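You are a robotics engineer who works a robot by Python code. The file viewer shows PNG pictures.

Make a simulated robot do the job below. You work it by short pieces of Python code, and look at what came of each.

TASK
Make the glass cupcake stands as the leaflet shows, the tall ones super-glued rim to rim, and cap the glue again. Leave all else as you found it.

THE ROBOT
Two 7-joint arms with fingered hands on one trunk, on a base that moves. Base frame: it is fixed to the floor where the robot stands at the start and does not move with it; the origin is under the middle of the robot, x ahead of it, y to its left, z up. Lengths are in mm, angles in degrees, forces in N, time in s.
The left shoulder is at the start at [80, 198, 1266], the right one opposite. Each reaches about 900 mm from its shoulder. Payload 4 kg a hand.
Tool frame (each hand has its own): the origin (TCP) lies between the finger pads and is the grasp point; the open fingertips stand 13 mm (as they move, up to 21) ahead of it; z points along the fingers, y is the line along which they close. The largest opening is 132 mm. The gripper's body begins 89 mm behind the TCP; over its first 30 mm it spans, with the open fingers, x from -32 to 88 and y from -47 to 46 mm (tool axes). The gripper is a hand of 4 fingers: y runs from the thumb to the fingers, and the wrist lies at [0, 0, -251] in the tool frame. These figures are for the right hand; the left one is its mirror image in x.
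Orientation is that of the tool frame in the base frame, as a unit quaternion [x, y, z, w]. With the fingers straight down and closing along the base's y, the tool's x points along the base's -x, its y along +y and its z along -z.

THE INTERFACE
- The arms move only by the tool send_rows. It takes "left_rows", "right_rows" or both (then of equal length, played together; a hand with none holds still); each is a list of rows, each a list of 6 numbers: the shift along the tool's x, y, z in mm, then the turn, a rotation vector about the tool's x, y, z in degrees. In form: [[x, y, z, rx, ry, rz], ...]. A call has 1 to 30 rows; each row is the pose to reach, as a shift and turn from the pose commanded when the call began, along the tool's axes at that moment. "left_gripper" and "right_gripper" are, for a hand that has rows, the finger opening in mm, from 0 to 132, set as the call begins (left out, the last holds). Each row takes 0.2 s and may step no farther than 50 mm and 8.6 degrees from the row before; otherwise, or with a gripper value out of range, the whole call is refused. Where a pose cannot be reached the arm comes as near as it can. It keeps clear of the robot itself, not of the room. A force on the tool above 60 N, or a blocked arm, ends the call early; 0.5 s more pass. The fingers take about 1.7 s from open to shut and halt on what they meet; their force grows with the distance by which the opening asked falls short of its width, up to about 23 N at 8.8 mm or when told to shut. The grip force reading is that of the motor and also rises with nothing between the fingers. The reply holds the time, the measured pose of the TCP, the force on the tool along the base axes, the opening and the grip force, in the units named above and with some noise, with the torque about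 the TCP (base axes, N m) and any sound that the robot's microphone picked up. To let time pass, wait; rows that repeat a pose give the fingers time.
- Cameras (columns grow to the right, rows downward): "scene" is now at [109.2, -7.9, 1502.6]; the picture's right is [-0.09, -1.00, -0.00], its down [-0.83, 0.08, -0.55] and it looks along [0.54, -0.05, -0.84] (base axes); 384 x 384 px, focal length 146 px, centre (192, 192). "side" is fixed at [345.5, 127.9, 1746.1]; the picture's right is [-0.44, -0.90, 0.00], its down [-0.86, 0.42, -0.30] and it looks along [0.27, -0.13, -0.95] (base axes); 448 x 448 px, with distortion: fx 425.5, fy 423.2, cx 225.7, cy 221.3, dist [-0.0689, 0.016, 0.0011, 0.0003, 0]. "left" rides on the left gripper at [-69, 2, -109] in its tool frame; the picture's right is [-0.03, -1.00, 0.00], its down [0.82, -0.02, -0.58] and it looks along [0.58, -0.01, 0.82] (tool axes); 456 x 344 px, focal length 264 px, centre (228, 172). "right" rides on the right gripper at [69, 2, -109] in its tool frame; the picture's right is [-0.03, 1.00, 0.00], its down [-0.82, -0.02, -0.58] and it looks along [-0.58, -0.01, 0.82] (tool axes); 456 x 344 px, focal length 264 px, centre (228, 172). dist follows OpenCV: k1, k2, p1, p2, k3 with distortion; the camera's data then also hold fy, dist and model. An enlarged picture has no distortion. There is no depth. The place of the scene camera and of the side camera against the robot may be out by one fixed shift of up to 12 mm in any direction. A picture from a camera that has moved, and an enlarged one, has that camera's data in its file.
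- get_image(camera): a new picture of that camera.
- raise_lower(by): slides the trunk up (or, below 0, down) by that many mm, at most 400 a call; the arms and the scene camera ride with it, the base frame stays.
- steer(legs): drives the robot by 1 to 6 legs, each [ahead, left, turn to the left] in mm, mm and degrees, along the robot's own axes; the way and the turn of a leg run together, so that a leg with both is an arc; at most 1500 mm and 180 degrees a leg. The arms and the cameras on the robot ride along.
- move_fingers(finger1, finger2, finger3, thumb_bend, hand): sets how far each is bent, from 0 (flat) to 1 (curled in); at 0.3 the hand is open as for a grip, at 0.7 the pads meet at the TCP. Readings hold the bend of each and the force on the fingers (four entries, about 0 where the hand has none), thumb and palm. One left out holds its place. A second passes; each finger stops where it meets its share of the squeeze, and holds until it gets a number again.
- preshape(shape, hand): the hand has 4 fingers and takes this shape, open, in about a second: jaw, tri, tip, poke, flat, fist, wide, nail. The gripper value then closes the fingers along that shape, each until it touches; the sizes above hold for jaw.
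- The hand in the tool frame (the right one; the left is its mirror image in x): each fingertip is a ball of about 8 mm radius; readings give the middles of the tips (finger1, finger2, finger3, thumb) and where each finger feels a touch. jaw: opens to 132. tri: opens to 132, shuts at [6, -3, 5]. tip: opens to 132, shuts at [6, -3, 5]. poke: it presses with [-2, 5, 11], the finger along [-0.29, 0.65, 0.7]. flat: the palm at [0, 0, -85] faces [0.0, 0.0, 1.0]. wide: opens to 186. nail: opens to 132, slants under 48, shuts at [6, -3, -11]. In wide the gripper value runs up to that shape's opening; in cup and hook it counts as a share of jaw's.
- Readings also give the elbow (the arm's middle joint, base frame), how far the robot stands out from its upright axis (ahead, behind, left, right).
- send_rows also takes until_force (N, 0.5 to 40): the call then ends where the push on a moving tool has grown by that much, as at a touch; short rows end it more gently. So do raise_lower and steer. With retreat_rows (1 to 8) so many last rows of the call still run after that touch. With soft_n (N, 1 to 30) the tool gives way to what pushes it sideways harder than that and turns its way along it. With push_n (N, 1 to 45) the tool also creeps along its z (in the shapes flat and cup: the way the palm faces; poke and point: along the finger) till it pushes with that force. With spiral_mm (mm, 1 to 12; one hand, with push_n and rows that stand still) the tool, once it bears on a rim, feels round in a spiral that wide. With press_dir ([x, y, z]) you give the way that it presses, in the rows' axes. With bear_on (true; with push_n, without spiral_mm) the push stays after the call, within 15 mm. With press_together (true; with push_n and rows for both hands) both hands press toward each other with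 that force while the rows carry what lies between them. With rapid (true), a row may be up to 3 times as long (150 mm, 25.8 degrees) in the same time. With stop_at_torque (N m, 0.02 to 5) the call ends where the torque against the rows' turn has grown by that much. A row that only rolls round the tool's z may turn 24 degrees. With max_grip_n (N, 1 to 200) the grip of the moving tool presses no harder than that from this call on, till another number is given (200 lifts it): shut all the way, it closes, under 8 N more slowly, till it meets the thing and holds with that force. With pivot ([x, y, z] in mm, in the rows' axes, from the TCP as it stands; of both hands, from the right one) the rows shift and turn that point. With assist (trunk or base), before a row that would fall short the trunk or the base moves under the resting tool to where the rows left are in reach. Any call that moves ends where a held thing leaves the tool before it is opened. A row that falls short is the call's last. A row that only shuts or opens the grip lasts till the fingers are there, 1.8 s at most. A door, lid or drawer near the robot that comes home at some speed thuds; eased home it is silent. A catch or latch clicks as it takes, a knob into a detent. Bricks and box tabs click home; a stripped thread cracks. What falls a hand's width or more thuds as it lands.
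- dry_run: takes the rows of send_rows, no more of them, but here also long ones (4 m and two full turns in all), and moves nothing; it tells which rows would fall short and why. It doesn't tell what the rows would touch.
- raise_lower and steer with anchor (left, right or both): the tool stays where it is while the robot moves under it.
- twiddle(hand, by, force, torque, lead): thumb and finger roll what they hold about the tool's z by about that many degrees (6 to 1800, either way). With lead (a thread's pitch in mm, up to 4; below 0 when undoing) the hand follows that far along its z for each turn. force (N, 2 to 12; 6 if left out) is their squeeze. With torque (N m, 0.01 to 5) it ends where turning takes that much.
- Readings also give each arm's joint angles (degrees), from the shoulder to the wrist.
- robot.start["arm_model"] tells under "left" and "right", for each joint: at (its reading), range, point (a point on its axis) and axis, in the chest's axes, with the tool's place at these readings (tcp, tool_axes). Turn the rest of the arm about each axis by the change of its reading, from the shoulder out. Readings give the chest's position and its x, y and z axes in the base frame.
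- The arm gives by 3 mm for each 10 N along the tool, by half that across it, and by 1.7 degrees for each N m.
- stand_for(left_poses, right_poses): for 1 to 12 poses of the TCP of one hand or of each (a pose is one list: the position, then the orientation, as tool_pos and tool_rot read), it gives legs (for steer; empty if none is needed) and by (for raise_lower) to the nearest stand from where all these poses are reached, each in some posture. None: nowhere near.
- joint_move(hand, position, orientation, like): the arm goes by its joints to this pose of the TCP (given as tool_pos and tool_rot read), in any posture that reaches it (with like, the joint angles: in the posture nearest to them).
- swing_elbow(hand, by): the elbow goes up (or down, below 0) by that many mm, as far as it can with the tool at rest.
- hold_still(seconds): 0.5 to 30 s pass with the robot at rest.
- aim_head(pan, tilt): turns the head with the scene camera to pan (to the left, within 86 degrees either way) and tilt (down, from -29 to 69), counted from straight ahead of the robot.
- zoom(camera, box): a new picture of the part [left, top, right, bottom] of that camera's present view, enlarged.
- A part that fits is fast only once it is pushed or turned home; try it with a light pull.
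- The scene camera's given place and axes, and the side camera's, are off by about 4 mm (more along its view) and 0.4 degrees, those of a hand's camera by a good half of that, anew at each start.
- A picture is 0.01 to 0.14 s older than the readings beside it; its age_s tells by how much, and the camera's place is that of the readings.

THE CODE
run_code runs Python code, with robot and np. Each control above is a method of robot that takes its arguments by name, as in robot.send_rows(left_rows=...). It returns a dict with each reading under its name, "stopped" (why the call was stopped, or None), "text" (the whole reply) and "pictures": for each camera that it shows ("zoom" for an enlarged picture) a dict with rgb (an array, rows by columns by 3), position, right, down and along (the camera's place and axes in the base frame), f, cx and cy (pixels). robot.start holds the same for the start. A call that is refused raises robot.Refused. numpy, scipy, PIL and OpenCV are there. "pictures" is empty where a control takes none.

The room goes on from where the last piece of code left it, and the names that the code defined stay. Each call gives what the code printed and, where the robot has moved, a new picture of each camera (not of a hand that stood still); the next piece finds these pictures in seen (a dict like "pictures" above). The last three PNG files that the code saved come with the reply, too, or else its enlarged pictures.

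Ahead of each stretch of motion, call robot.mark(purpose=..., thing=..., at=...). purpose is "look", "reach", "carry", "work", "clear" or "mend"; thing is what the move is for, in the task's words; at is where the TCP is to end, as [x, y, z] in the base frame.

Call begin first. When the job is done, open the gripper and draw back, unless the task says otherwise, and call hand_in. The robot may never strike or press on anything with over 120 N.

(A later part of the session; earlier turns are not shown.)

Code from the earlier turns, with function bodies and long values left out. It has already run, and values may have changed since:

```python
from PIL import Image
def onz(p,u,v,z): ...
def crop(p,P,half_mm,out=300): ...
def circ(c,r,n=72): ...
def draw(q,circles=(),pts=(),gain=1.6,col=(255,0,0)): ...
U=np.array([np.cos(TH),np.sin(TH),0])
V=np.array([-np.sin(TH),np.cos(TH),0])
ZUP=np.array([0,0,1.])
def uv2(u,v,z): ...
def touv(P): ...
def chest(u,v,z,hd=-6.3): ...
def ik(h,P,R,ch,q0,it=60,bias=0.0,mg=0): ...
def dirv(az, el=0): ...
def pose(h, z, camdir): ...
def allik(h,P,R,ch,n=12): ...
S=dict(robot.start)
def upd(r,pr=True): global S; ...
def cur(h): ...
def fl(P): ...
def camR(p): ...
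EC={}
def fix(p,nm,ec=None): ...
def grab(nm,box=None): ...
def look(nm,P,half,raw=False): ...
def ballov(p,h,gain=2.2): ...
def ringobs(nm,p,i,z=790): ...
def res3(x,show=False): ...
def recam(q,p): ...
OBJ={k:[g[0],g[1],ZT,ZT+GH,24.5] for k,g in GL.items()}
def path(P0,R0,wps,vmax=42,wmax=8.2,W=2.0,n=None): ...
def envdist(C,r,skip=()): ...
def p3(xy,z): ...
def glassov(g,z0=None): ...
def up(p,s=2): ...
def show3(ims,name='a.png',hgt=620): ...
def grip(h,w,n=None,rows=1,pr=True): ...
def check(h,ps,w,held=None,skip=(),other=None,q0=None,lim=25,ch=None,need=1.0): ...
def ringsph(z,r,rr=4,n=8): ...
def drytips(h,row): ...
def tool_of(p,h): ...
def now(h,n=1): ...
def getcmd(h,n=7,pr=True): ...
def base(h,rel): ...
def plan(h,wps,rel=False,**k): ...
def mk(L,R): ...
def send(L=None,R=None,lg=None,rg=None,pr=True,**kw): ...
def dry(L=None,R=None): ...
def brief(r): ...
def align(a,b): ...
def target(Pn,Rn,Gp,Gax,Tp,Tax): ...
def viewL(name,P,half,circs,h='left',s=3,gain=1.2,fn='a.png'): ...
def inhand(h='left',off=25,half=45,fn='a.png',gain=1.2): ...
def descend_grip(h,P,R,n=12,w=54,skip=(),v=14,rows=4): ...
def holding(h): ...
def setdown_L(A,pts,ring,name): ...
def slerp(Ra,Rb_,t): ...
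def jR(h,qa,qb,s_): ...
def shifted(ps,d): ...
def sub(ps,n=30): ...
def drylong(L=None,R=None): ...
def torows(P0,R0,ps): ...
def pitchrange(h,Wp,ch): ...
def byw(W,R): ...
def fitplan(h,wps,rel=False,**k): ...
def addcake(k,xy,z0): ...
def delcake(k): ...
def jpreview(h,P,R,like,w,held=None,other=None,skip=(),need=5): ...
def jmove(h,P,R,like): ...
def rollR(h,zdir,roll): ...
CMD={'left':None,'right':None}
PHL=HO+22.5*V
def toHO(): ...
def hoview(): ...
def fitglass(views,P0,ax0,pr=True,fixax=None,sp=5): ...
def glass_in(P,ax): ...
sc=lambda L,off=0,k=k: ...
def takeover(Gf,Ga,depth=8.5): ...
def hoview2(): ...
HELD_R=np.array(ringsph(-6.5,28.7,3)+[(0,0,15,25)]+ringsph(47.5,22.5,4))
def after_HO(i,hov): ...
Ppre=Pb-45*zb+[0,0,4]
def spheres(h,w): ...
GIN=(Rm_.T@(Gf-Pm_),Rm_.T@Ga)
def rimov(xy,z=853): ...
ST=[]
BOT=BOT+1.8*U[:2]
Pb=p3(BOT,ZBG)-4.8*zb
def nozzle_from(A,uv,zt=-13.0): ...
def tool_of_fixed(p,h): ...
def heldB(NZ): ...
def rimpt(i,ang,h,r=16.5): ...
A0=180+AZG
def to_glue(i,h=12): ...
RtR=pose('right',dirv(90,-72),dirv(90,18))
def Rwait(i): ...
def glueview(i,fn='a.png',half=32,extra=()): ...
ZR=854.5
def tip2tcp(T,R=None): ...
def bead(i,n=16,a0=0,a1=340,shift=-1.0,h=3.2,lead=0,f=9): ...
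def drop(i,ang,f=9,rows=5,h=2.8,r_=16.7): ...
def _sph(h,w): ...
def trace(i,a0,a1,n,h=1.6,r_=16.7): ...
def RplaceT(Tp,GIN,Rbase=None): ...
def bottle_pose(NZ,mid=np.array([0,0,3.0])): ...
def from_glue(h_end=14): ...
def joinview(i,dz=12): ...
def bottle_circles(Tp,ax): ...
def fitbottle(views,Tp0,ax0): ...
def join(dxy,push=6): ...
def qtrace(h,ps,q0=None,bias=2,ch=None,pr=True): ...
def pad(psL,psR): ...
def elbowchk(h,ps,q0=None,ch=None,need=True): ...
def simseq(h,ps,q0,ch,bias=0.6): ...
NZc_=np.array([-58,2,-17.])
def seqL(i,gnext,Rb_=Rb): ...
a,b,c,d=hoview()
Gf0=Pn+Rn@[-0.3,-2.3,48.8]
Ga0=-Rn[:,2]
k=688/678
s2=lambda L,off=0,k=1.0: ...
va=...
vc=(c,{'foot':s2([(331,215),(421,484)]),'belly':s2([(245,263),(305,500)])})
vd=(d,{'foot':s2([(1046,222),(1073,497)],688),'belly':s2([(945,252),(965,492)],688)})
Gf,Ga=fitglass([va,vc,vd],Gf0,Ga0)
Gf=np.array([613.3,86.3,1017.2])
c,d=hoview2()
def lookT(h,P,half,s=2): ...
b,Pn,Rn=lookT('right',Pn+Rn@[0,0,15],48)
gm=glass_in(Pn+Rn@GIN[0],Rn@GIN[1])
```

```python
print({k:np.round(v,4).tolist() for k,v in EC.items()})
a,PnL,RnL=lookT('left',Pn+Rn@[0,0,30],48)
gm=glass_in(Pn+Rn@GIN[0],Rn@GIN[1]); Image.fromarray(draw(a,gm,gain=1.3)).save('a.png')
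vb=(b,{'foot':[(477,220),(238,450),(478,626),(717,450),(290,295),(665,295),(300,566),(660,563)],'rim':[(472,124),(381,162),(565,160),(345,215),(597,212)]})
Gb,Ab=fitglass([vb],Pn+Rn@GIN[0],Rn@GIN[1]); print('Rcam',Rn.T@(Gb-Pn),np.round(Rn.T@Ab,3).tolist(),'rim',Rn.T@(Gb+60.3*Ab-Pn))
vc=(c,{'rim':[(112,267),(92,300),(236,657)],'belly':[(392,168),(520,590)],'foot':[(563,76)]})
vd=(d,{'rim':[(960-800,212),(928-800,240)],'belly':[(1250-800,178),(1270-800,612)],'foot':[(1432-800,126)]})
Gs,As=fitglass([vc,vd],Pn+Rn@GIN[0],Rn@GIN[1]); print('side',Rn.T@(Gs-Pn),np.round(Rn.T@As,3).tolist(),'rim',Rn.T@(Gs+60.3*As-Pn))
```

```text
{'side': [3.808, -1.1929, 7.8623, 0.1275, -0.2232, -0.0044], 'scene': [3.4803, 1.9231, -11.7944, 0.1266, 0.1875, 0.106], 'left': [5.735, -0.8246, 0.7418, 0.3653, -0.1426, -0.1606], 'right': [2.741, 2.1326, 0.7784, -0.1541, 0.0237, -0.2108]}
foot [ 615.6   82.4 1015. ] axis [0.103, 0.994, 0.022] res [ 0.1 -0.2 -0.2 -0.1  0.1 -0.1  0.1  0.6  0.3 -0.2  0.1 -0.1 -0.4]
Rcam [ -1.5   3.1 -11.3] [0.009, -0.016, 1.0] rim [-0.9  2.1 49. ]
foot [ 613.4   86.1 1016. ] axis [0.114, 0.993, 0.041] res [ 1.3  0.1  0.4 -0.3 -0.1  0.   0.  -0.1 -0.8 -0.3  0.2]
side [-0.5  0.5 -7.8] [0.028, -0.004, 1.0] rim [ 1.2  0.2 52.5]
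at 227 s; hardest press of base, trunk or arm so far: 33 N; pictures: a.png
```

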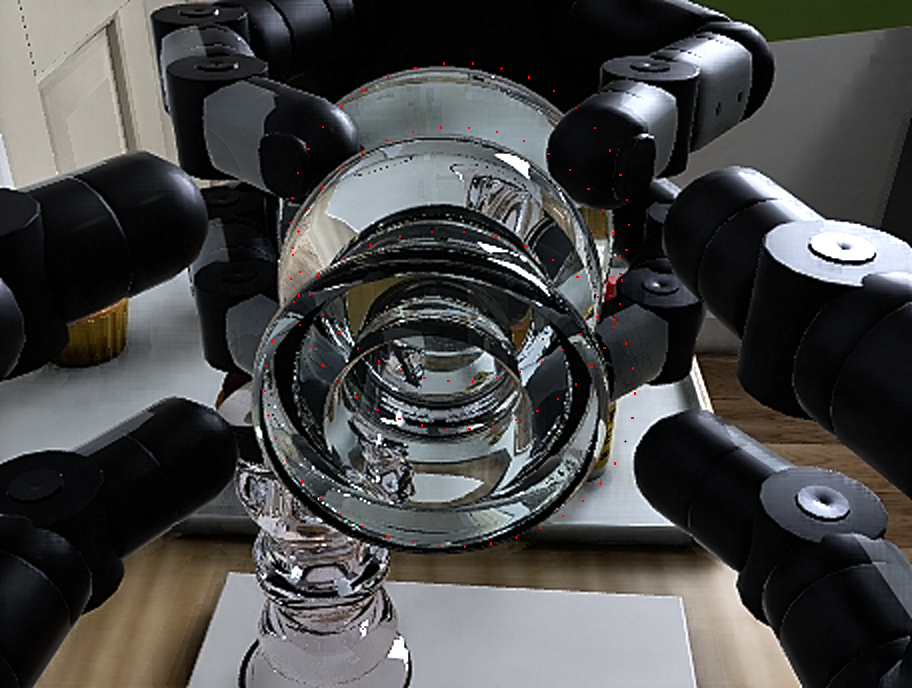

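```python
GINc=(np.array([-1.4,2.8,-11.3]),np.array([0.015,-0.008,1.0])); GINc=(GINc[0],GINc[1]/np.linalg.norm(GINc[1]))
OBJ['T3']=[*ST[3],ZR,ZR+60,25]; OBJ['T3f']=[*ST[3],ZR+53,ZR+60,29.5]
def glueclear(i,R,NZ_,skip=('bottle','nozzle')):
    sp=np.vstack([spheres('left',24),heldB(NZ_)[:-2]]); best=(1e9,None)
    C=np.vstack([rimpt(i,a_,1.6,16.7)-R@NZ_+sp[:,:3]@R.T for a_ in range(0,360,30)]); r_=np.tile(sp[:,3],12)
    D=envdist(C,r_,skip); k_=min(D,key=lambda k:D[k].min()); return round(float(D[k_].min()),1),k_,int(D[k_].argmin()%len(sp))
chx=chest(84,181,1345,-6.0)
res=[]
for az in (-70,-60,-50,-40,-30,-20):
    for el in (-20,-12,-5,2):
        row=[]
        for ro in (165,180,195):
            R_=rollR('left',dirv(az,el),ro)
            cl=min(glueclear(2,R_,np.array(nz)) for nz in([-58,2,-14.],[-56,2,-23.]))
            row.append('%d:%s'%(ro,cl))
        q,e,a_=ik('left',rimpt(2,0,2)-R_@NZc_,rollR('left',dirv(az,el),180),chx,[-20,-10,60,40,80,-40,-150],100,bias=2,mg=1)
        print(az,el,' '.join(row),np.round(q).astype(int).tolist(),round(e+3*a_))
```

```text
-70 -20 165:(-3.7, 'T3f', 15) 180:(-11.9, 'T3f', 27) 195:(-17.6, 'T3', 27) [-6, -3, 46, 37, 93, -74, -161] 0
-70 -12 165:(-15.3, 'B1', 26) 180:(-15.4, 'B1', 26) 195:(-14.3, 'B1', 26) [-4, -1, 39, 38, 104, -76, -168] 0
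-70 -5 165:(-19.0, 'B1', 26) 180:(-23.7, 'B1', 26) 195:(-26.0, 'B1', 26) [-3, 7, 19, 49, 113, -79, -171] 0
-70 2 165:(-19.5, 'B1', 26) 180:(-24.3, 'B1', 26) 195:(-28.9, 'B1', 26) [-1, 24, -18, 69, 120, -83, -171] 14
-60 -20 165:(2.8, 'T3f', 15) 180:(-7.1, 'T3f', 15) 195:(-15.4, 'T3f', 27) [-9, -11, 50, 42, 87, -59, -159] 0
-60 -12 165:(-2.8, 'B1', 26) 180:(-7.4, 'B1', 26) 195:(-11.2, 'B1', 26) [-7, -9, 42, 45, 100, -61, -169] 0
-60 -5 165:(-3.2, 'B1', 26) 180:(-7.9, 'B1', 26) 195:(-12.5, 'B1', 26) [-6, 7, 4, 70, 108, -64, -171] 0
-60 2 165:(-3.8, 'B1', 26) 180:(-8.6, 'B1', 26) 195:(-13.2, 'B1', 26) [-4, 17, -19, 83, 114, -67, -171] 26
-50 -20 165:(8.2, 'T3f', 6) 180:(-6.9, 'T3f', 15) 195:(-13.8, 'T3', 15) [-13, -18, 54, 45, 80, -44, -157] 0
-50 -12 165:(10.7, 'T3f', 6) 180:(0.9, 'T3f', 15) 195:(-8.1, 'T3f', 27) [-11, -15, 44, 50, 96, -44, -171] 0
-50 -5 165:(12.3, 'B1', 26) 180:(7.5, 'T3f', 15) 195:(-3.2, 'T3f', 15) [-10, 13, -20, 90, 101, -47, -171] 6
-50 2 165:(11.4, 'B1', 26) 180:(7.0, 'B1', 26) 195:(1.3, 'T3f', 15) [-9, 12, -20, 93, 106, -50, -171] 38
-40 -20 165:(8.7, 'T3f', 6) 180:(-2.1, 'T3f', 16) 195:(-13.6, 'T3', 15) [-18, -23, 59, 44, 69, -28, -150] 0
-40 -12 165:(10.2, 'T3f', 6) 180:(3.3, 'T3f', 16) 195:(-9.0, 'T3f', 16) [-17, -19, 44, 55, 90, -27, -171] 0
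-40 -5 165:(12.7, 'T3f', 6) 180:(8.7, 'T3f', 16) 195:(-5.9, 'T3f', 16) [-16, 9, -20, 95, 93, -28, -171] 11
-40 2 165:(12.9, 'B1', 2) 180:(12.0, 'T3f', 5) 195:(0.2, 'T3f', 16) [-15, 7, -19, 99, 96, -30, -171] 45
-30 -20 165:(10.4, 'T3f', 7) 180:(-0.9, 'T3f', 16) 195:(-12.4, 'T3', 16) [-23, -27, 71, 32, 50, -10, -137] 0
-30 -12 165:(10.8, 'T3f', 6) 180:(3.6, 'T3f', 16) 195:(-9.0, 'T3', 16) [-23, -21, 45, 56, 77, -9, -164] 0
-30 -5 165:(12.2, 'T3f', 6) 180:(6.5, 'T3', 6) 195:(-7.0, 'T3f', 16) [-23, 7, -17, 96, 85, -8, -171] 9
-30 2 165:(12.9, 'B1', 2) 180:(9.2, 'T3', 6) 195:(-4.9, 'T3f', 16) [-23, 6, -20, 101, 85, -8, -171] 45
-20 -20 165:(5.9, 'T3f', 7) 180:(1.2, 'T3f', 7) 195:(-12.4, 'T3', 16) [-29, -26, 88, 3, 60, 11, -152] 0
-20 -12 165:(10.2, 'T3f', 7) 180:(4.7, 'T3', 6) 195:(-9.0, 'T3', 16) [-29, -26, 63, 36, 61, 12, -155] 0
-20 -5 165:(12.8, 'T3f', 6) 180:(5.7, 'T3', 6) 195:(-7.0, 'T3', 16) [-30, -5, 9, 78, 69, 12, -163] 0
-20 2 165:(12.9, 'B1', 2) 180:(7.2, 'T3', 6) 195:(-6.0, 'T3f', 16) [-30, 7, -15, 86, 29, 20, -128] 0
at 227 s; hardest press of base, trunk or arm so far: 33 N; pictures: none, as the robot has not moved
```

```python
for az in (-60,-55,-50,-45):
    for el in (-22,-18,-14):
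        row=[]
        for ro in (150,158,166):
            R_=rollR('left',dirv(az,el),ro)
            cl=min(glueclear(2,R_,np.array(nz)) for nz in([-58,2,-11.],[-56,2,-23.]))
            row.append('%d:%s tilt %.0f'%(ro,cl,np.degrees(np.arccos(-(R_@np.array([-.95,0,-.31]))[2]))))
        R_=rollR('left',dirv(az,el),158)
        q,e,a_=ik('left',rimpt(2,0,2)-R_@NZc_,R_,chx,[-20,-10,60,40,80,-40,-150],100,bias=2,mg=1)
        print(az,el,' '.join(row),np.round(q).astype(int).tolist(),round(e+3*a_))
for az in(-85,-80,-75):
  for el in(-15,-12,-10):
    R_=pose('left',dirv(az,el),ZUP); P_=p3(BOT,812.5)-4.8*R_[:,2]
    sp=spheres('left',52); C=P_+sp[:,:3]@R_.T; D=envdist(C,sp[:,3],('bottle','nozzle'))
    q,e,a_=ik('left',P_,R_,chx,[-35,-12,52,32,80,-56,20],100,bias=2,mg=1)
    print(az,el,{k:(round(float(v.min()),1),int(v.argmin())) for k,v in D.items() if v.min()<20},np.round(q).astype(int).tolist(),round(e+3*a_))
```

```text
-60 -22 150:(5.9, 'B2', 1) tilt 50 158:(7.8, 'B1', 26) tilt 46 166:(0.3, 'T3f', 15) tilt 42 [-6, -4, 52, 30, 88, -61, -140] 0
-60 -18 150:(5.8, 'B1', 26) tilt 47 158:(3.4, 'B1', 26) tilt 42 166:(1.2, 'B1', 26) tilt 39 [-5, -3, 48, 32, 94, -62, -144] 0
-60 -14 150:(2.8, 'B1', 26) tilt 44 158:(0.3, 'B1', 26) tilt 39 166:(-2.2, 'B1', 26) tilt 35 [-4, -2, 44, 33, 100, -63, -149] 0
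-55 -22 150:(5.7, 'B2', 1) tilt 50 158:(9.1, 'T3f', 6) tilt 46 166:(4.6, 'T3f', 15) tilt 42 [-7, -8, 54, 33, 85, -55, -138] 0
-55 -18 150:(6.2, 'B2', 1) tilt 47 158:(10.0, 'B1', 26) tilt 42 166:(6.9, 'T3f', 15) tilt 39 [-7, -8, 50, 35, 91, -55, -144] 0
-55 -14 150:(6.5, 'B1', 2) tilt 44 158:(7.7, 'B1', 26) tilt 39 166:(5.2, 'B1', 26) tilt 35 [-6, -7, 46, 37, 98, -56, -149] 0
-50 -22 150:(5.5, 'B2', 1) tilt 50 158:(9.5, 'B2', 0) tilt 46 166:(6.9, 'T3f', 16) tilt 42 [-9, -12, 57, 34, 81, -48, -137] 0
-50 -18 150:(5.8, 'B1', 2) tilt 47 158:(10.6, 'T3f', 6) tilt 42 166:(8.5, 'T3f', 6) tilt 39 [-8, -12, 53, 37, 89, -48, -143] 0
-50 -14 150:(4.2, 'B1', 2) tilt 44 158:(11.5, 'B2', 1) tilt 39 166:(9.7, 'T3f', 6) tilt 35 [-7, -11, 48, 40, 96, -49, -149] 0
-45 -22 150:(5.5, 'B2', 1) tilt 50 158:(9.4, 'B2', 0) tilt 46 166:(7.6, 'T3', 6) tilt 42 [-11, -16, 59, 36, 77, -40, -135] 0
-45 -18 150:(5.0, 'B1', 2) tilt 47 158:(10.7, 'B2', 1) tilt 42 166:(8.4, 'T3f', 6) tilt 39 [-10, -16, 55, 39, 85, -40, -142] 0
-45 -14 150:(3.6, 'B1', 2) tilt 44 158:(11.5, 'B2', 1) tilt 39 166:(9.3, 'T3f', 6) tilt 35 [-9, -15, 50, 42, 94, -41, -149] 0
-85 -15 {'table': (3.8, 10), 'board': (13.4, 19), 'lips': (4.3, 12)} [-31, 15, 19, 25, 111, -60, -11] 0
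-85 -12 {'table': (3.6, 10), 'board': (8.2, 19), 'lips': (1.5, 12)} [-31, 19, 13, 23, 117, -63, -16] 0
-85 -10 {'table': (3.4, 10), 'board': (4.1, 25), 'lips': (-0.4, 12)} [-31, 23, 8, 21, 122, -65, -20] 0
-80 -15 {'table': (3.8, 10), 'board': (13.2, 18), 'lips': (4.9, 12)} [-33, 9, 23, 30, 111, -53, -11] 0
-80 -12 {'table': (3.6, 10), 'board': (8.2, 19), 'lips': (2.3, 12)} [-33, 12, 18, 29, 118, -55, -17] 0
-80 -10 {'table': (3.4, 10), 'board': (4.8, 19), 'lips': (0.7, 12)} [-33, 15, 14, 28, 122, -57, -20] 0
-75 -15 {'table': (3.8, 10), 'board': (12.1, 18), 'lips': (4.3, 12)} [-36, 4, 24, 35, 111, -45, -12] 0
-75 -12 {'table': (3.6, 10), 'board': (8.2, 19), 'lips': (1.6, 12)} [-35, 7, 19, 34, 119, -47, -18] 0
-75 -10 {'table': (3.4, 10), 'board': (4.8, 19), 'lips': (-0.3, 12)} [-35, 10, 16, 33, 124, -50, -22] 0
at 227 s; hardest press of base, trunk or arm so far: 33 N; pictures: none, as the robot has not moved
```

```python
Rg=rollR('left',dirv(-50,-16),159)
Rb=pose('left',dirv(-82,-14),ZUP); zb=Rb[:,2]
robot.mark(purpose='reach',thing='glue bottle (base back for arm room)',at=fl(np.array(S['left_tool_pos'])-45*U))
r=upd(robot.steer(legs=[[-45,0,0]])); CMD['left']=CMD['right']=None
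print(touv(S['chest position']),S['robot x, y, heading'],S['right_contact_force'],holding('right'))
C=p3(BOT,830)
c=crop(look('side',C,70),C,70,800); d=crop(look('scene',C,70),C,70,800)
cs=[circ((*BOT,783.5),13,30),circ((*BOT,836),14.2,30),circ((*BOT,872.8),1.2,6)]
show3([draw(x,cs,gain=1.3) for x in (c,d)],'b.png',800)
```

```text
t 228.6 stopped None | chest z 1344.3
  l [ 571.3  141.9 1021.2] z [0.004, -1.0, 0.0] F [-0.4, 0.2, -0.2] w 56.3 gf 0.1 q [11, -17, 81, 9, 131, -125, 27]
  r [ 566.3  100.6 1018.9] z [0.009, 1.0, 0.013] F [0.3, 0.2, -0.8] w 30.5 gf 12.6 q [11, -18, 69, 28, 132, -125, 33]
   right_touch [[13.5, 21.1, 5.6], [-17.1, 23.4, 1.3], [-15.0, -20.6, 7.6], [15.6, -22.4, -5.8]]
   hardest press of base, trunk or arm so far 33 N
[  79.4  181.2 1344.3] [103.8, 170.0, -6.0] [0.3, 0.2, -0.8] True
at 229 s; hardest press of base, trunk or arm so far: 33 N; pictures: scene, right, left, side, b.png
```

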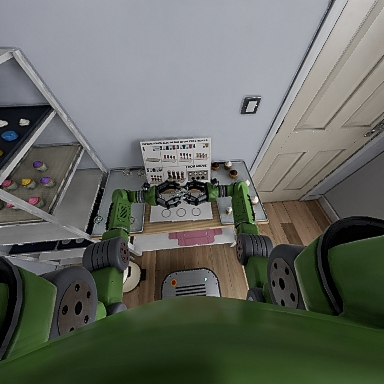

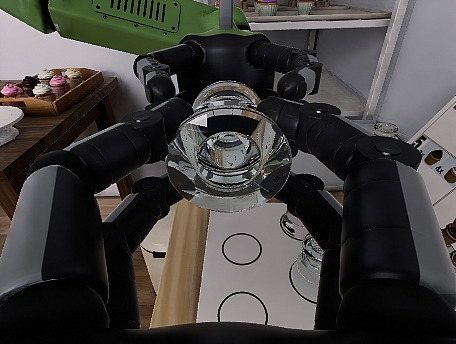

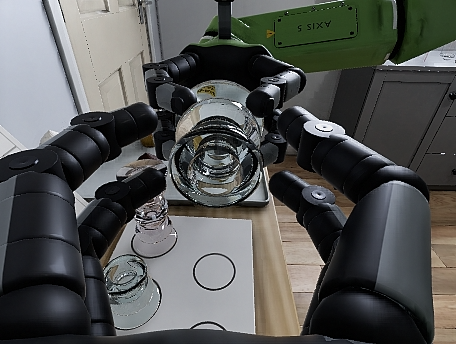

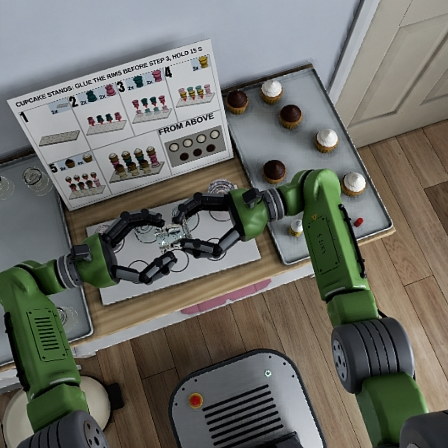

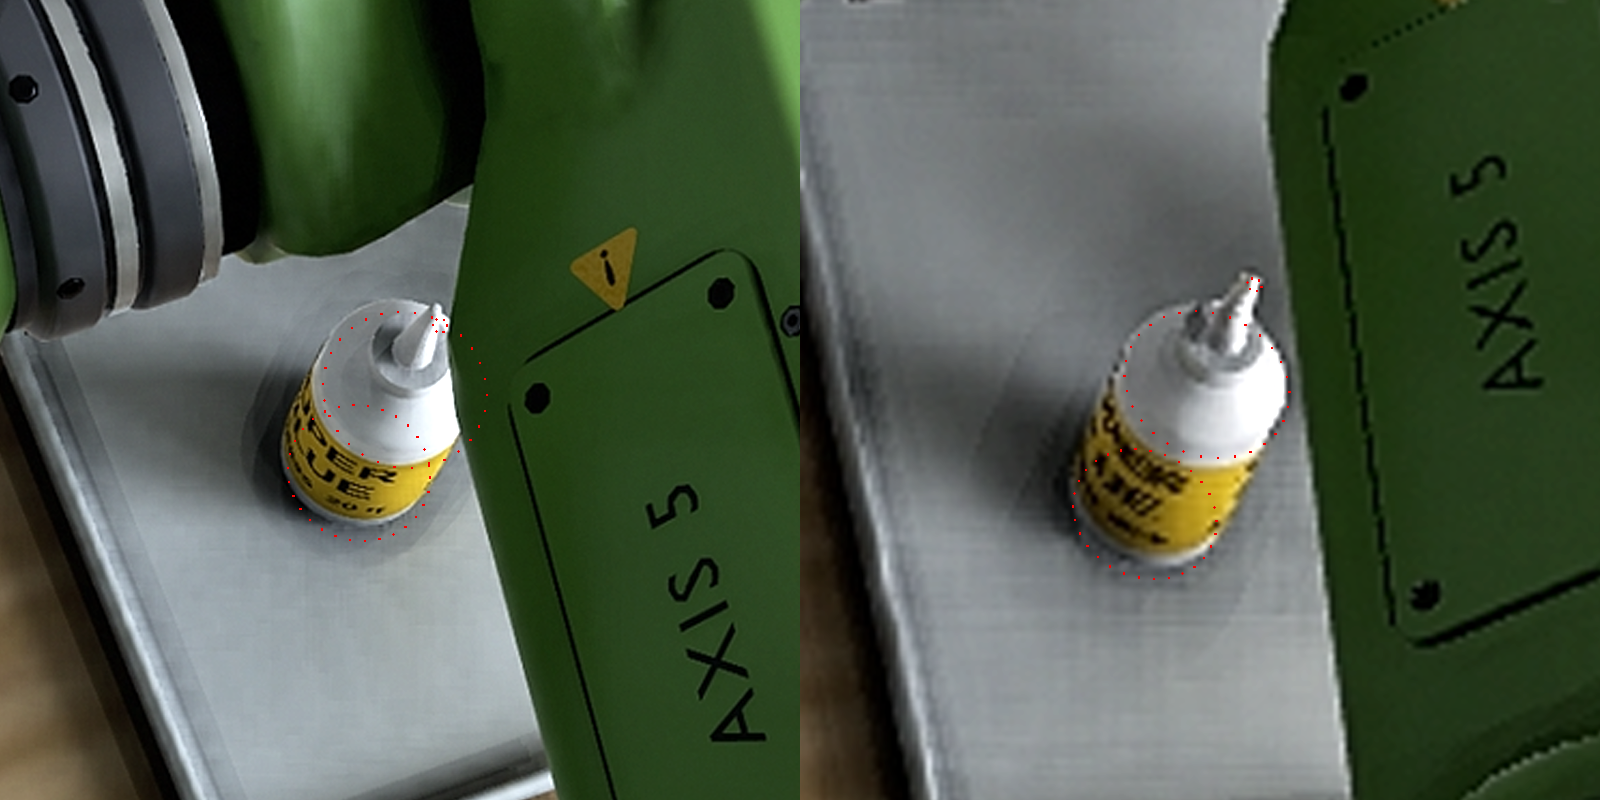

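```python
print(onz(c,436,307,872.8),onz(d,450,275,872.8))
BOT0=BOT.copy(); BOT=(np.array(onz(c,436,307,872.8)[:2])*0.6+np.array(onz(d,450,275,872.8)[:2])*0.4); print(BOT)
def setbottle(B):
    global BOT,Pb,Ppre
    BOT=np.array(B,float); OBJ['bottle']=[*BOT,782.5,842,14.5]; OBJ['nozzle']=[*BOT,842,873,7]
    Pb=p3(BOT,812.8)-4.8*zb; Ppre=Pb-45*zb+[0,0,4]
setbottle(BOT)
def after_HO(i):
    PL0,RL0=base('left',False); PR0,RR0=base('right',False)
    psL=fitplan('left',[(PL0+40*V,RL0,14),(uv2(548,232,962),pose('left',dirv(-86,-6),ZUP),30),(uv2(520,95,880),Rb,40),(Ppre+[0,0,10]-14*zb,Rb,30),(Ppre,Rb,12)])
    psR=fitplan('right',[(PR0-25*V,RR0,9),(Rwait(i),RtR,25)])
    return pad(psL,psR)
psL,psR=after_HO(2)
check('left',psL,52,other=('right',-32,psR),need=None); check('right',psR,32,HELD_R,other=('left',52,psL),need=None)
elbowchk('left',psL,need=False); elbowchk('right',psR,need=False); dry(L=psL,R=psR)
```

```text
[ 527.6 -140.   872.8] [ 526.4 -138.8  872.8]
[ 527.1 -139.5]
   left cmd [ 573.6  141.6 1019.5] meas-cmd [-2.3  0.3  1.7] rot [0.05, -0.11, 0.21]
   right cmd [ 568.9  100.4 1017.6] meas-cmd [-2.6  0.2  1.3] rot [-0.07, -0.08, 0.09]
 check left 17 rows; ik (0.0, 0.0, 16) q [-26.9   0.7  31.   32.8 108.1 -62.   -4.7] {'table': (18.9, 16, 10), 'board': (17.7, 16, 17), 'lips': (9.4, 16, 15), 'otherhand': (8.4, 0, 15)}
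 check right 17 rows; ik (0.0, 0.0, 16) q [  -3.1    8.8   74.4   29.6   76.1 -143.8   67.3] {'otherhand': (8.4, 0, 39)}
    left minJ2 -26 at 8; trunk margin 3 at 7 [10.0, 192.0, -153.0] |J6|min 63 end [-27, 0, 46, 12, 114, -63, -13]
    right minJ2 -16 at 0; trunk margin 14 at 0 [33.0, 188.0, -161.0] |J6|min 125 end [-3, 8, 77, 26, 74, -141, 65]
 dry: every row is in reach
at 229 s; hardest press of base, trunk or arm so far: 33 N; pictures: scene, side
```

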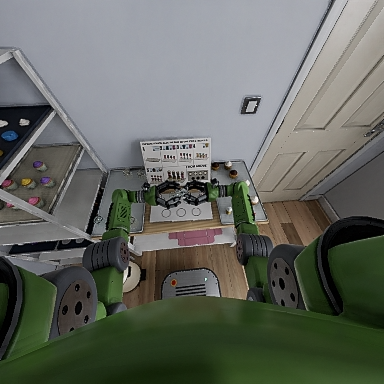

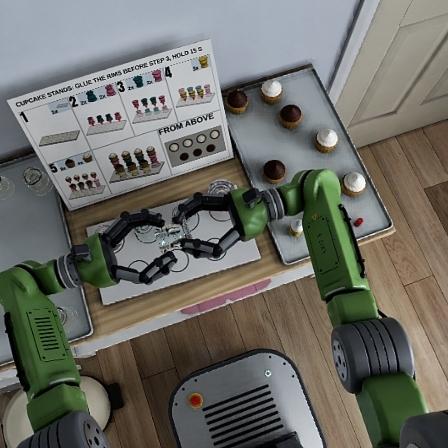

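```python
def after_HO(i):
    PL0,RL0=base('left',False); PR0,RR0=base('right',False); uL=max(touv(PL0)[0],575)
    psL=fitplan('left',[(PL0+40*V,RL0,14),(uv2(uL-5,232,965),pose('left',dirv(-90,-6),ZUP),30),(uv2(542,95,884),pose('left',dirv(-88,-14),ZUP),40),(Ppre+[0,0,10]-14*zb,Rb,30),(Ppre,Rb,12)])
    psR=fitplan('right',[(PR0-25*V,RR0,9),(Rwait(i),RtR,25)])
    return pad(psL,psR)
psL,psR=after_HO(2)
check('left',psL,52,other=('right',-32,psR),need=4); check('right',psR,32,HELD_R,other=('left',52,psL),need=4)
elbowchk('left',psL); elbowchk('right',psR); t=dry(L=psL,R=psR); assert 'every row' in t
robot.mark(purpose='reach',thing='glue bottle',at=fl(Ppre))
r=send(L=psL,R=psR,lg=52)
cs=[circ((*BOT,783.5),13,30),circ((*BOT,836),14.2,30),circ((*BOT,872.8),1.2,6)]
A=viewL('',p3(BOT,828),55,cs,s=2)
b,Pn,Rn=lookT('right',p3(ST[2],ZR),45); Image.fromarray(draw(b,rimov(ST[2],ZR),gain=1.3)).save('b.png')
```

```text
check left 17 rows; ik (0.0, 0.0, 16) q [-26.9   1.   29.6  34.4 107.7 -62.   -4.1] {'table': (18.9, 16, 10), 'board': (17.7, 16, 17), 'lips': (9.4, 16, 15), 'otherhand': (8.4, 0, 15)}
 check right 17 rows; ik (0.0, 0.0, 16) q [  -3.1    8.8   74.4   29.6   76.1 -143.8   67.3] {'otherhand': (8.4, 0, 39)}
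    left minJ2 -15 at 0; trunk margin 17 at 0 [36.0, 190.0, -162.0] |J6|min 63 end [-27, -1, 45, 14, 113, -63, -13]
    right minJ2 -16 at 0; trunk margin 14 at 0 [33.0, 188.0, -161.0] |J6|min 125 end [-3, 8, 77, 26, 74, -141, 65]
 dry: every row is in reach
t 232.9 stopped None | chest z 1342.6
  l [524.7 -92.2 829.4] z [0.132, -0.96, -0.247] F [-0.5, 0.4, 0.3] w 50.6 gf 0.0 q [-27, -4, 46, 18, 111, -62, -10]
  r [ 656.2   19.1 1041.7] z [-0.0, 0.311, -0.951] F [-0.5, -0.1, -0.5] w 30.1 gf 12.1 q [-3, 6, 80, 26, 75, -142, 66]
   right_touch [[13.2, 21.5, 6.8], [-17.5, 23.5, 1.1], [-14.5, -20.9, 8.4], [14.7, -22.0, -6.2]]
   hardest press of base, trunk or arm so far 33 N
at 233 s; hardest press of base, trunk or arm so far: 33 N; pictures: scene, right, left, side, a.png, b.png
```

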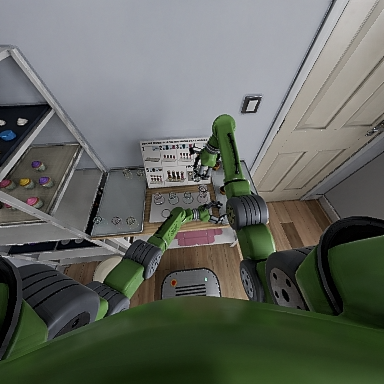

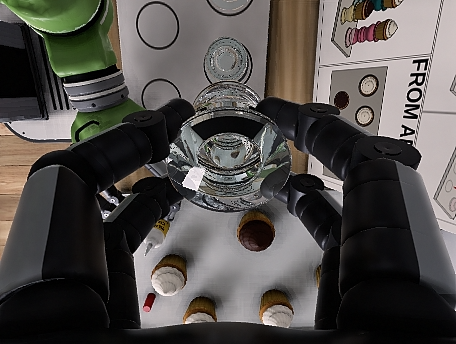

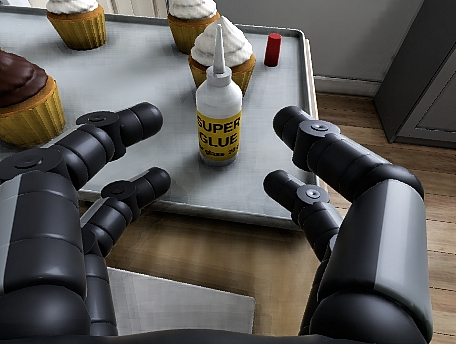

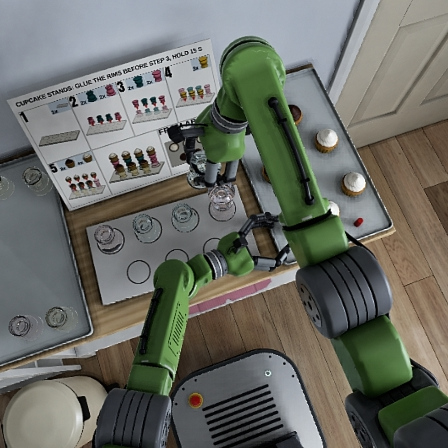

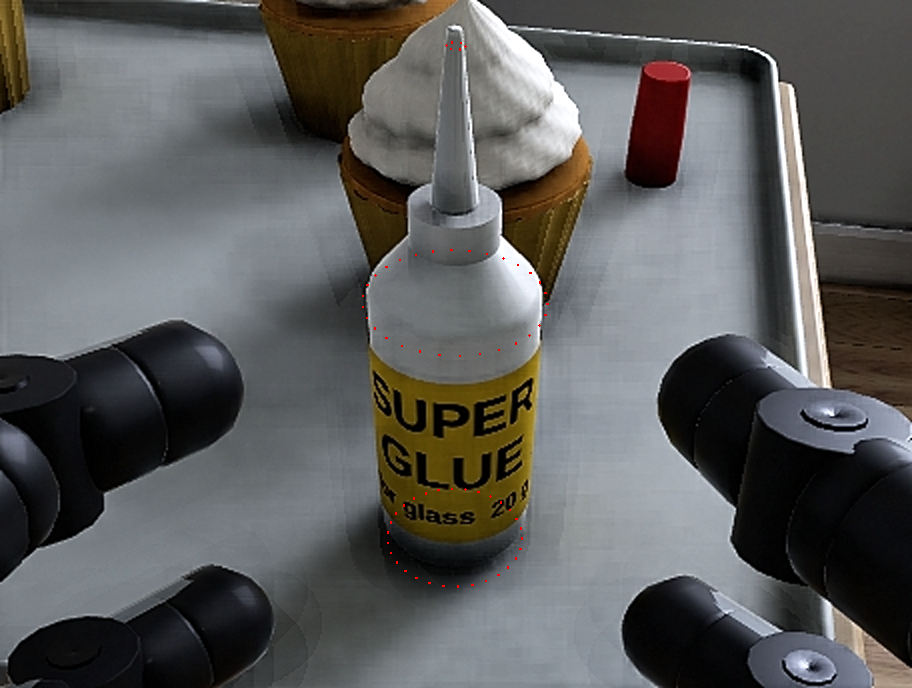

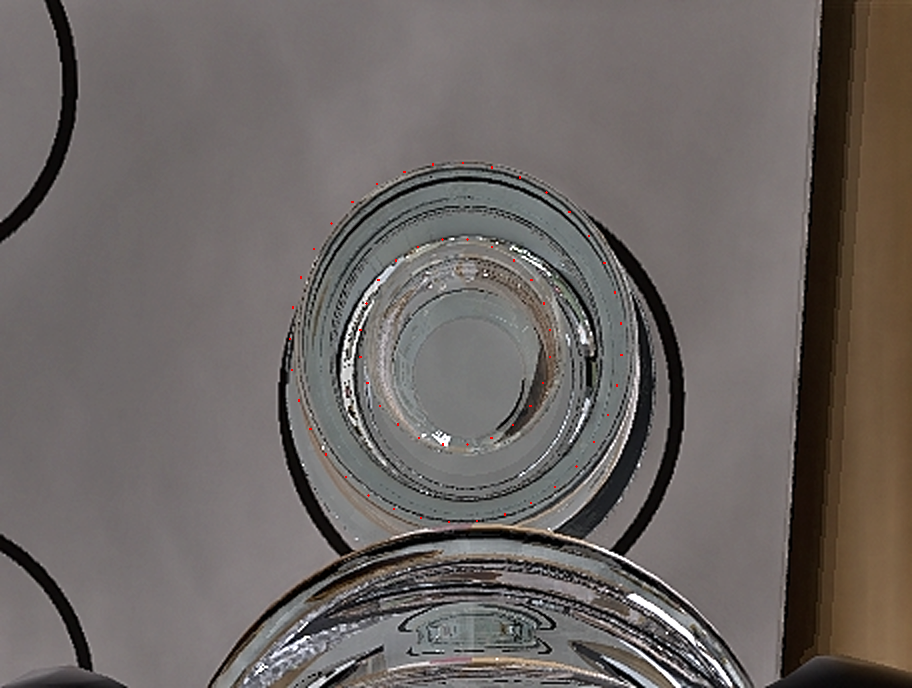

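```python
Pg=Pb+1.2*dirv(-82)+[0,0,0.5]
ps=plan('left',[(Pg,Rb,13)]); check('left',ps,52,skip=('bottle','nozzle'),other=('right',-32,[cur('right')]),need=2)
robot.mark(purpose='reach',thing='glue bottle',at=fl(Pg))
send(L=ps,pr=False); grip('left',0,3.5,rows=6)
A,Pn,Rn=lookT('left',p3(BOT,838),55); Tp=p3(BOT,872.8); NZ=Rn.T@(Tp-Pn); print('NZ',NZ)
Image.fromarray(draw(A,cs,[Tp],gain=1.2)).save('a.png')
```

```text
check left 6 rows; ik (0.0, 0.0, 5) q [-32.4  11.6  22.7  25.7 113.1 -56.5 -12.9] {'table': (4.5, 5, 10), 'board': (12.5, 5, 19), 'lips': (4.1, 3, 16)}
t 236.6 stopped None | chest z 1342.7
  l [ 526.8 -136.6  815.4] z [0.127, -0.96, -0.248] F [-0.5, 0.4, 0.5] w 20.0 gf 3.4 q [-32, 10, 31, 15, 116, -57, -17]
  r [ 656.2   18.9 1041.9] z [-0.0, 0.311, -0.951] F [0.7, 0.4, -1.6] w 30.1 gf 12.1 q [-3, 6, 80, 26, 75, -142, 66]
   left_mean force [-0.2, 0.08, 0.19]
   left_touch [[-17.9, 13.5, 4.3], [18.1, 14.1, 7.3], [19.0, -13.8, 6.6], [-18.1, -12.6, 4.3]]
   right_mean force [-0.31, 0.14, -1.56]
   right_touch [[14.3, 20.7, 6.8], [-16.7, 23.1, 1.4], [-15.1, -21.1, 8.2], [15.5, -22.7, -6.0]]
   hardest press of base, trunk or arm so far 33 N
   tips [[-17.9, 20.2, 5.0], [17.9, 19.3, 6.3], [18.1, -18.8, 5.8], [-17.7, -17.9, 5.8]] ff [3.6, 4.2, 4.0, 0.1, 3.9, 0.1]
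NZ [-56.3  -0.8 -12.2]
at 237 s; hardest press of base, trunk or arm so far: 33 N; pictures: scene, left, side, a.png
```

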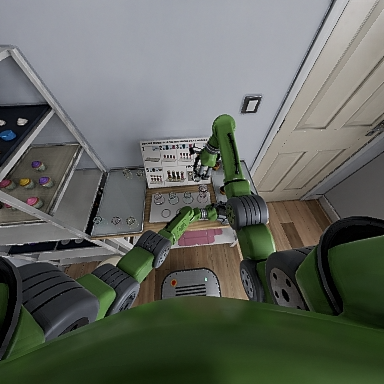

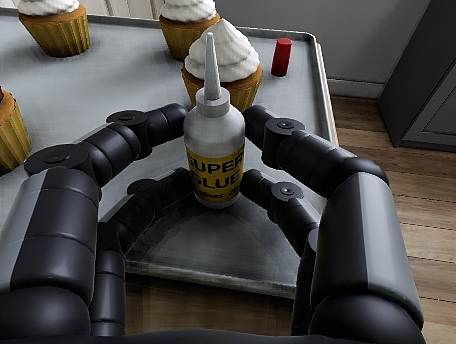

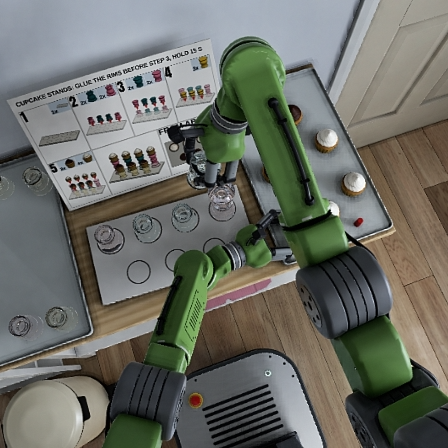

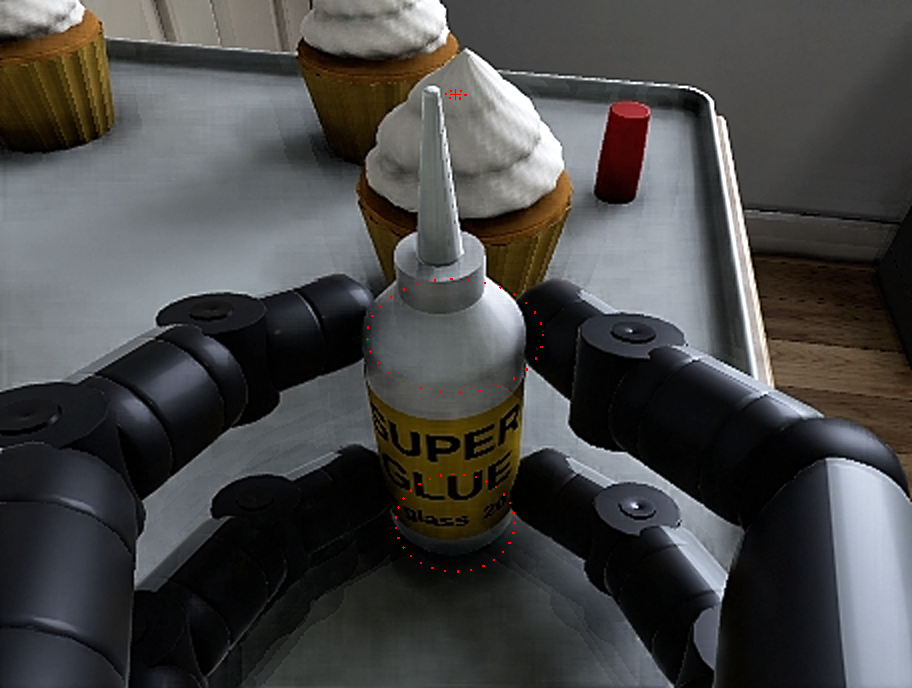

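```python
NZ=nozzle_from(A,(431,88),zt=-13.0); NZc=NZ.copy(); print(NZ)
def to_glue(i,h=12):
    P0,R0=base('left',False); Pe=tip2tcp(rimpt(i,A0,h))
    m1=P0+[0,0,75]+25*V; m2=Pe+[0,0,22]-45*U
    return fitplan('left',[(P0+[0,0,28],R0,14),(m1,rollR('left',dirv(-80,-15),30),25),((m1+m2)/2+[0,0,12]-8*U,rollR('left',dirv(-70,-16),85),40),(m2,rollR('left',dirv(-60,-16),135),40),(Pe+[0,0,8],Rg,20),(Pe,Rg,8)])
ps=to_glue(2); check('left',ps,22,heldB(NZ),skip=('bottle','nozzle'),other=('right',-32,[cur('right')]),need=4); elbowchk('left',ps); t=dry(L=ps); assert 'every row' in t
robot.mark(purpose='carry',thing='glue bottle to the rim of the teal glass',at=fl(ps[-1][0]))
r=send(L=ps); assert holding('left')
a,b=glueview(2)
Pn,Rn=now('left'); Tp=Pn+Rn@NZ
c=crop(look('side',Tp,45),Tp,45,800); d=crop(look('scene',Tp,45),Tp,45,800); show3([draw(x,rimov(ST[2],ZR),[Tp],gain=1.3) for x in (c,d)],'b.png',800)
```

```text
[-57.1   2.2 -13. ]
 check left 24 rows; ik (0.0, 0.0, 23) q [  -5.7   -8.4   23.8   73.7   83.   -54.1 -130.3] {'table': (4.8, 0, 27), 'board': (16.1, 0, 19), 'lips': (8.1, 0, 12), 'B2': (11.7, 23, 32), 'T3': (8.1, 13, 27), 'T3f': (4.2, 13, 27), 'otherhand': (22.5, 15, 16)}
    left minJ2 -26 at 14; trunk margin 15 at 18 [12.0, 201.0, -154.0] |J6|min 52 end [-6, -16, 42, 59, 86, -52, -136]
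 dry: every row is in reach
t 241.7 stopped None | chest z 1345.0
  l [688.4  85.6 913.3] z [0.617, -0.736, -0.279] F [0.1, 0.1, -0.1] w 20.0 gf 3.7 q [-6, -15, 38, 62, 86, -53, -135]
  r [ 656.2   19.5 1042. ] z [-0.0, 0.311, -0.951] F [-0.2, 0.1, -2.4] w 30.2 gf 12.0 q [-3, 6, 79, 26, 74, -141, 65]
   left_touch [[-17.6, 14.4, 4.0], [18.1, 14.7, 6.5], [17.5, -12.8, 6.8], [-18.3, -11.6, 4.1]]
   right_touch [[14.1, 22.0, 6.6], [-17.2, 23.0, 1.0], [-15.3, -20.6, 8.0], [15.4, -21.6, -5.5]]
   hardest press of base, trunk or arm so far 33 N
tip [655.3  95.3 867.3] rel [-8.6 14.3 12.8]
at 242 s; hardest press of base, trunk or arm so far: 33 N; pictures: scene, left, side, a.png, b.png
```

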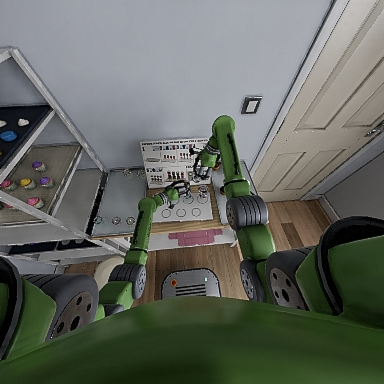

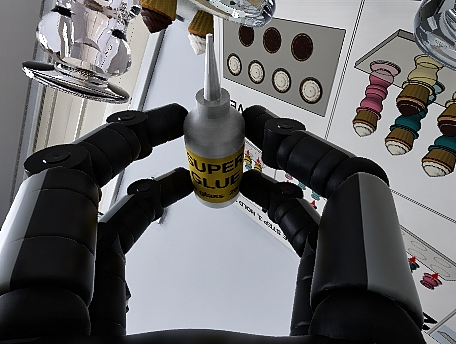

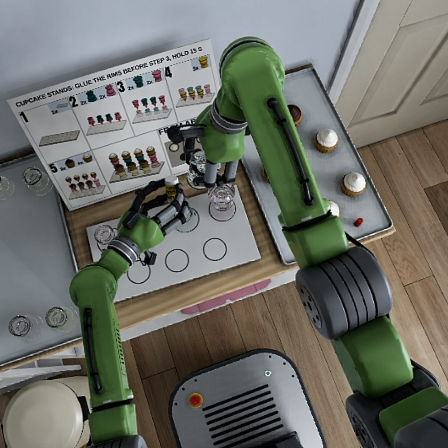

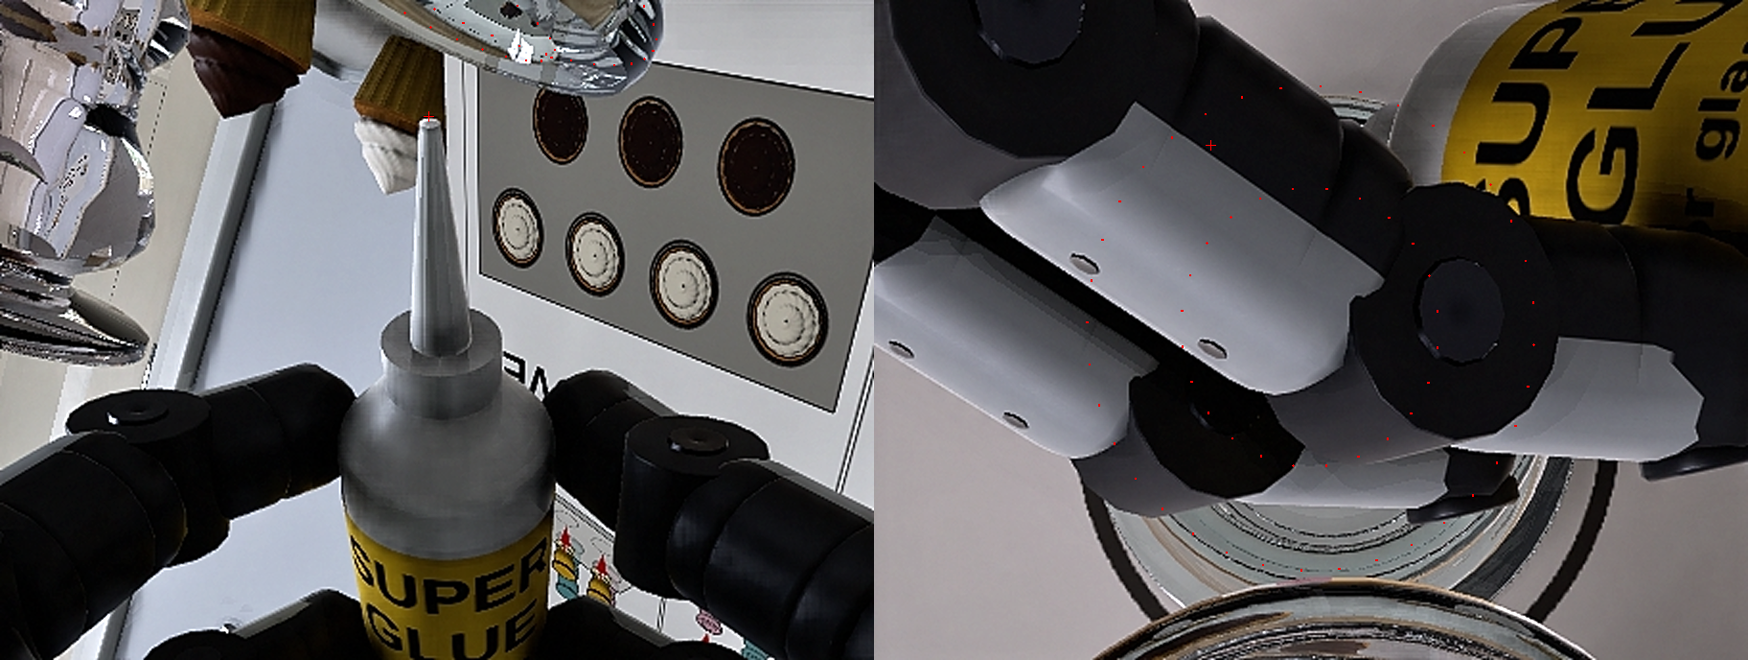

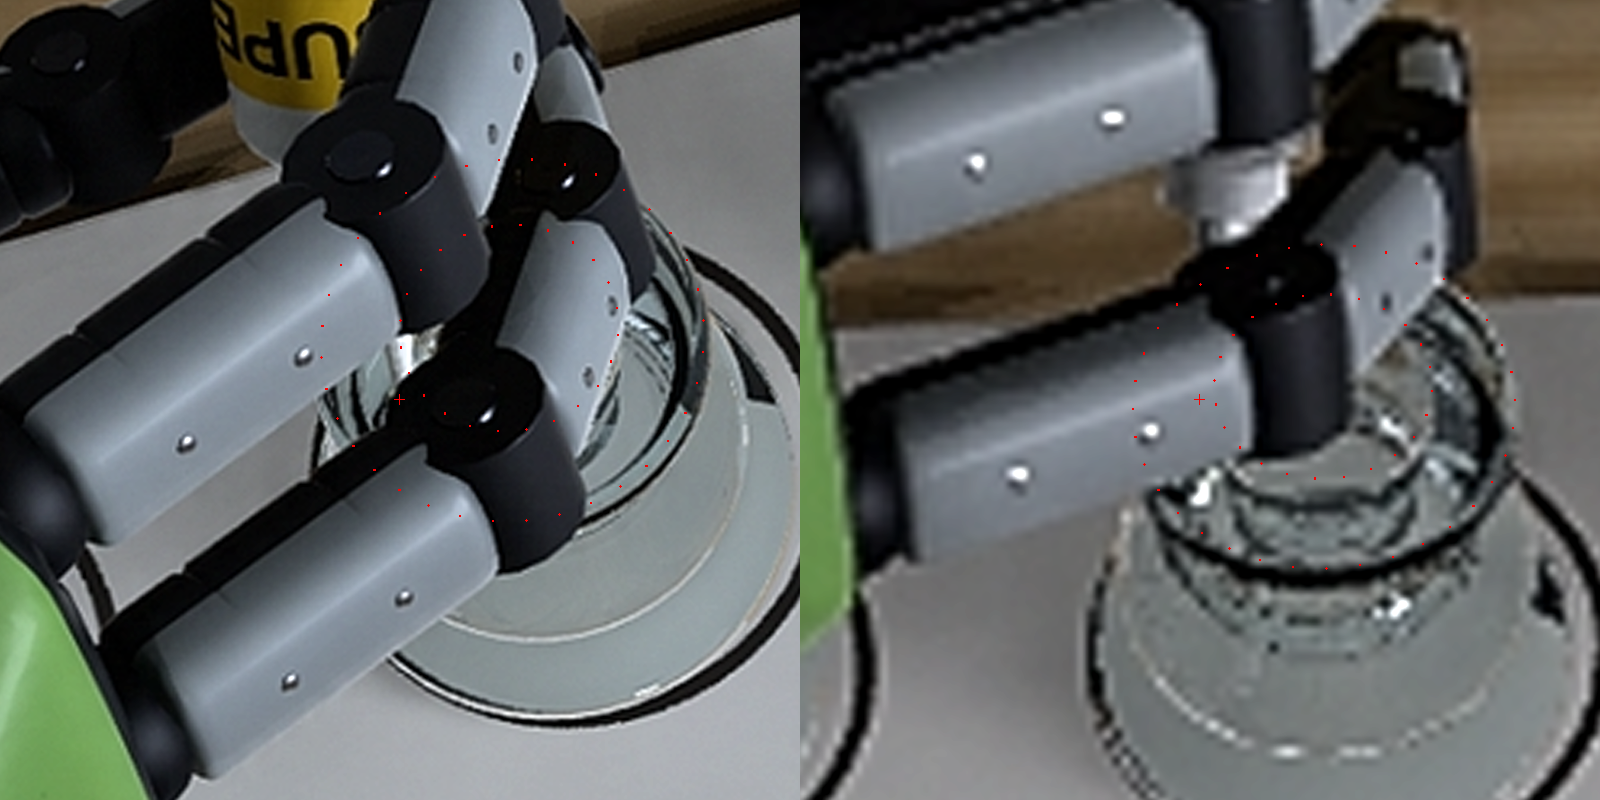

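```python
Pn,Rn=now('left'); Tp=Pn+Rn@NZ; C=p3(ST[2],ZR)
a1=up(look('left',Pn+Rn@[-38,0,-5],40),2)
ax=(NZ-[0,0.6,5.5]); ax/=np.linalg.norm(ax)
bc=bottle_circles(Tp,Rn@ax)
Image.fromarray(draw(a1,[bc[k][::3] for k in bc],gain=1.6)).save('a.png')
a2=up(look('left',C+[0,0,5],24),2)
Image.fromarray(draw(a2,[circ((*ST[2],ZR),20.5,60),circ((*ST[2],ZR-3.5),22.5,60)],[Tp],gain=1.4)).save('b.png')
bc0=bottle_circles(p3(BOT,872.8),ZUP)
Image.fromarray(draw(A,[bc0[k][::3] for k in bc0],gain=1.2)).save('c.png')
print(a2['position'],touv(a2['position']-C))
```

```text
[603.6 175.  880.8] [-68.7  87.8  26.3]
at 242 s; hardest press of base, trunk or arm so far: 33 N; pictures: a.png, b.png, c.png
```

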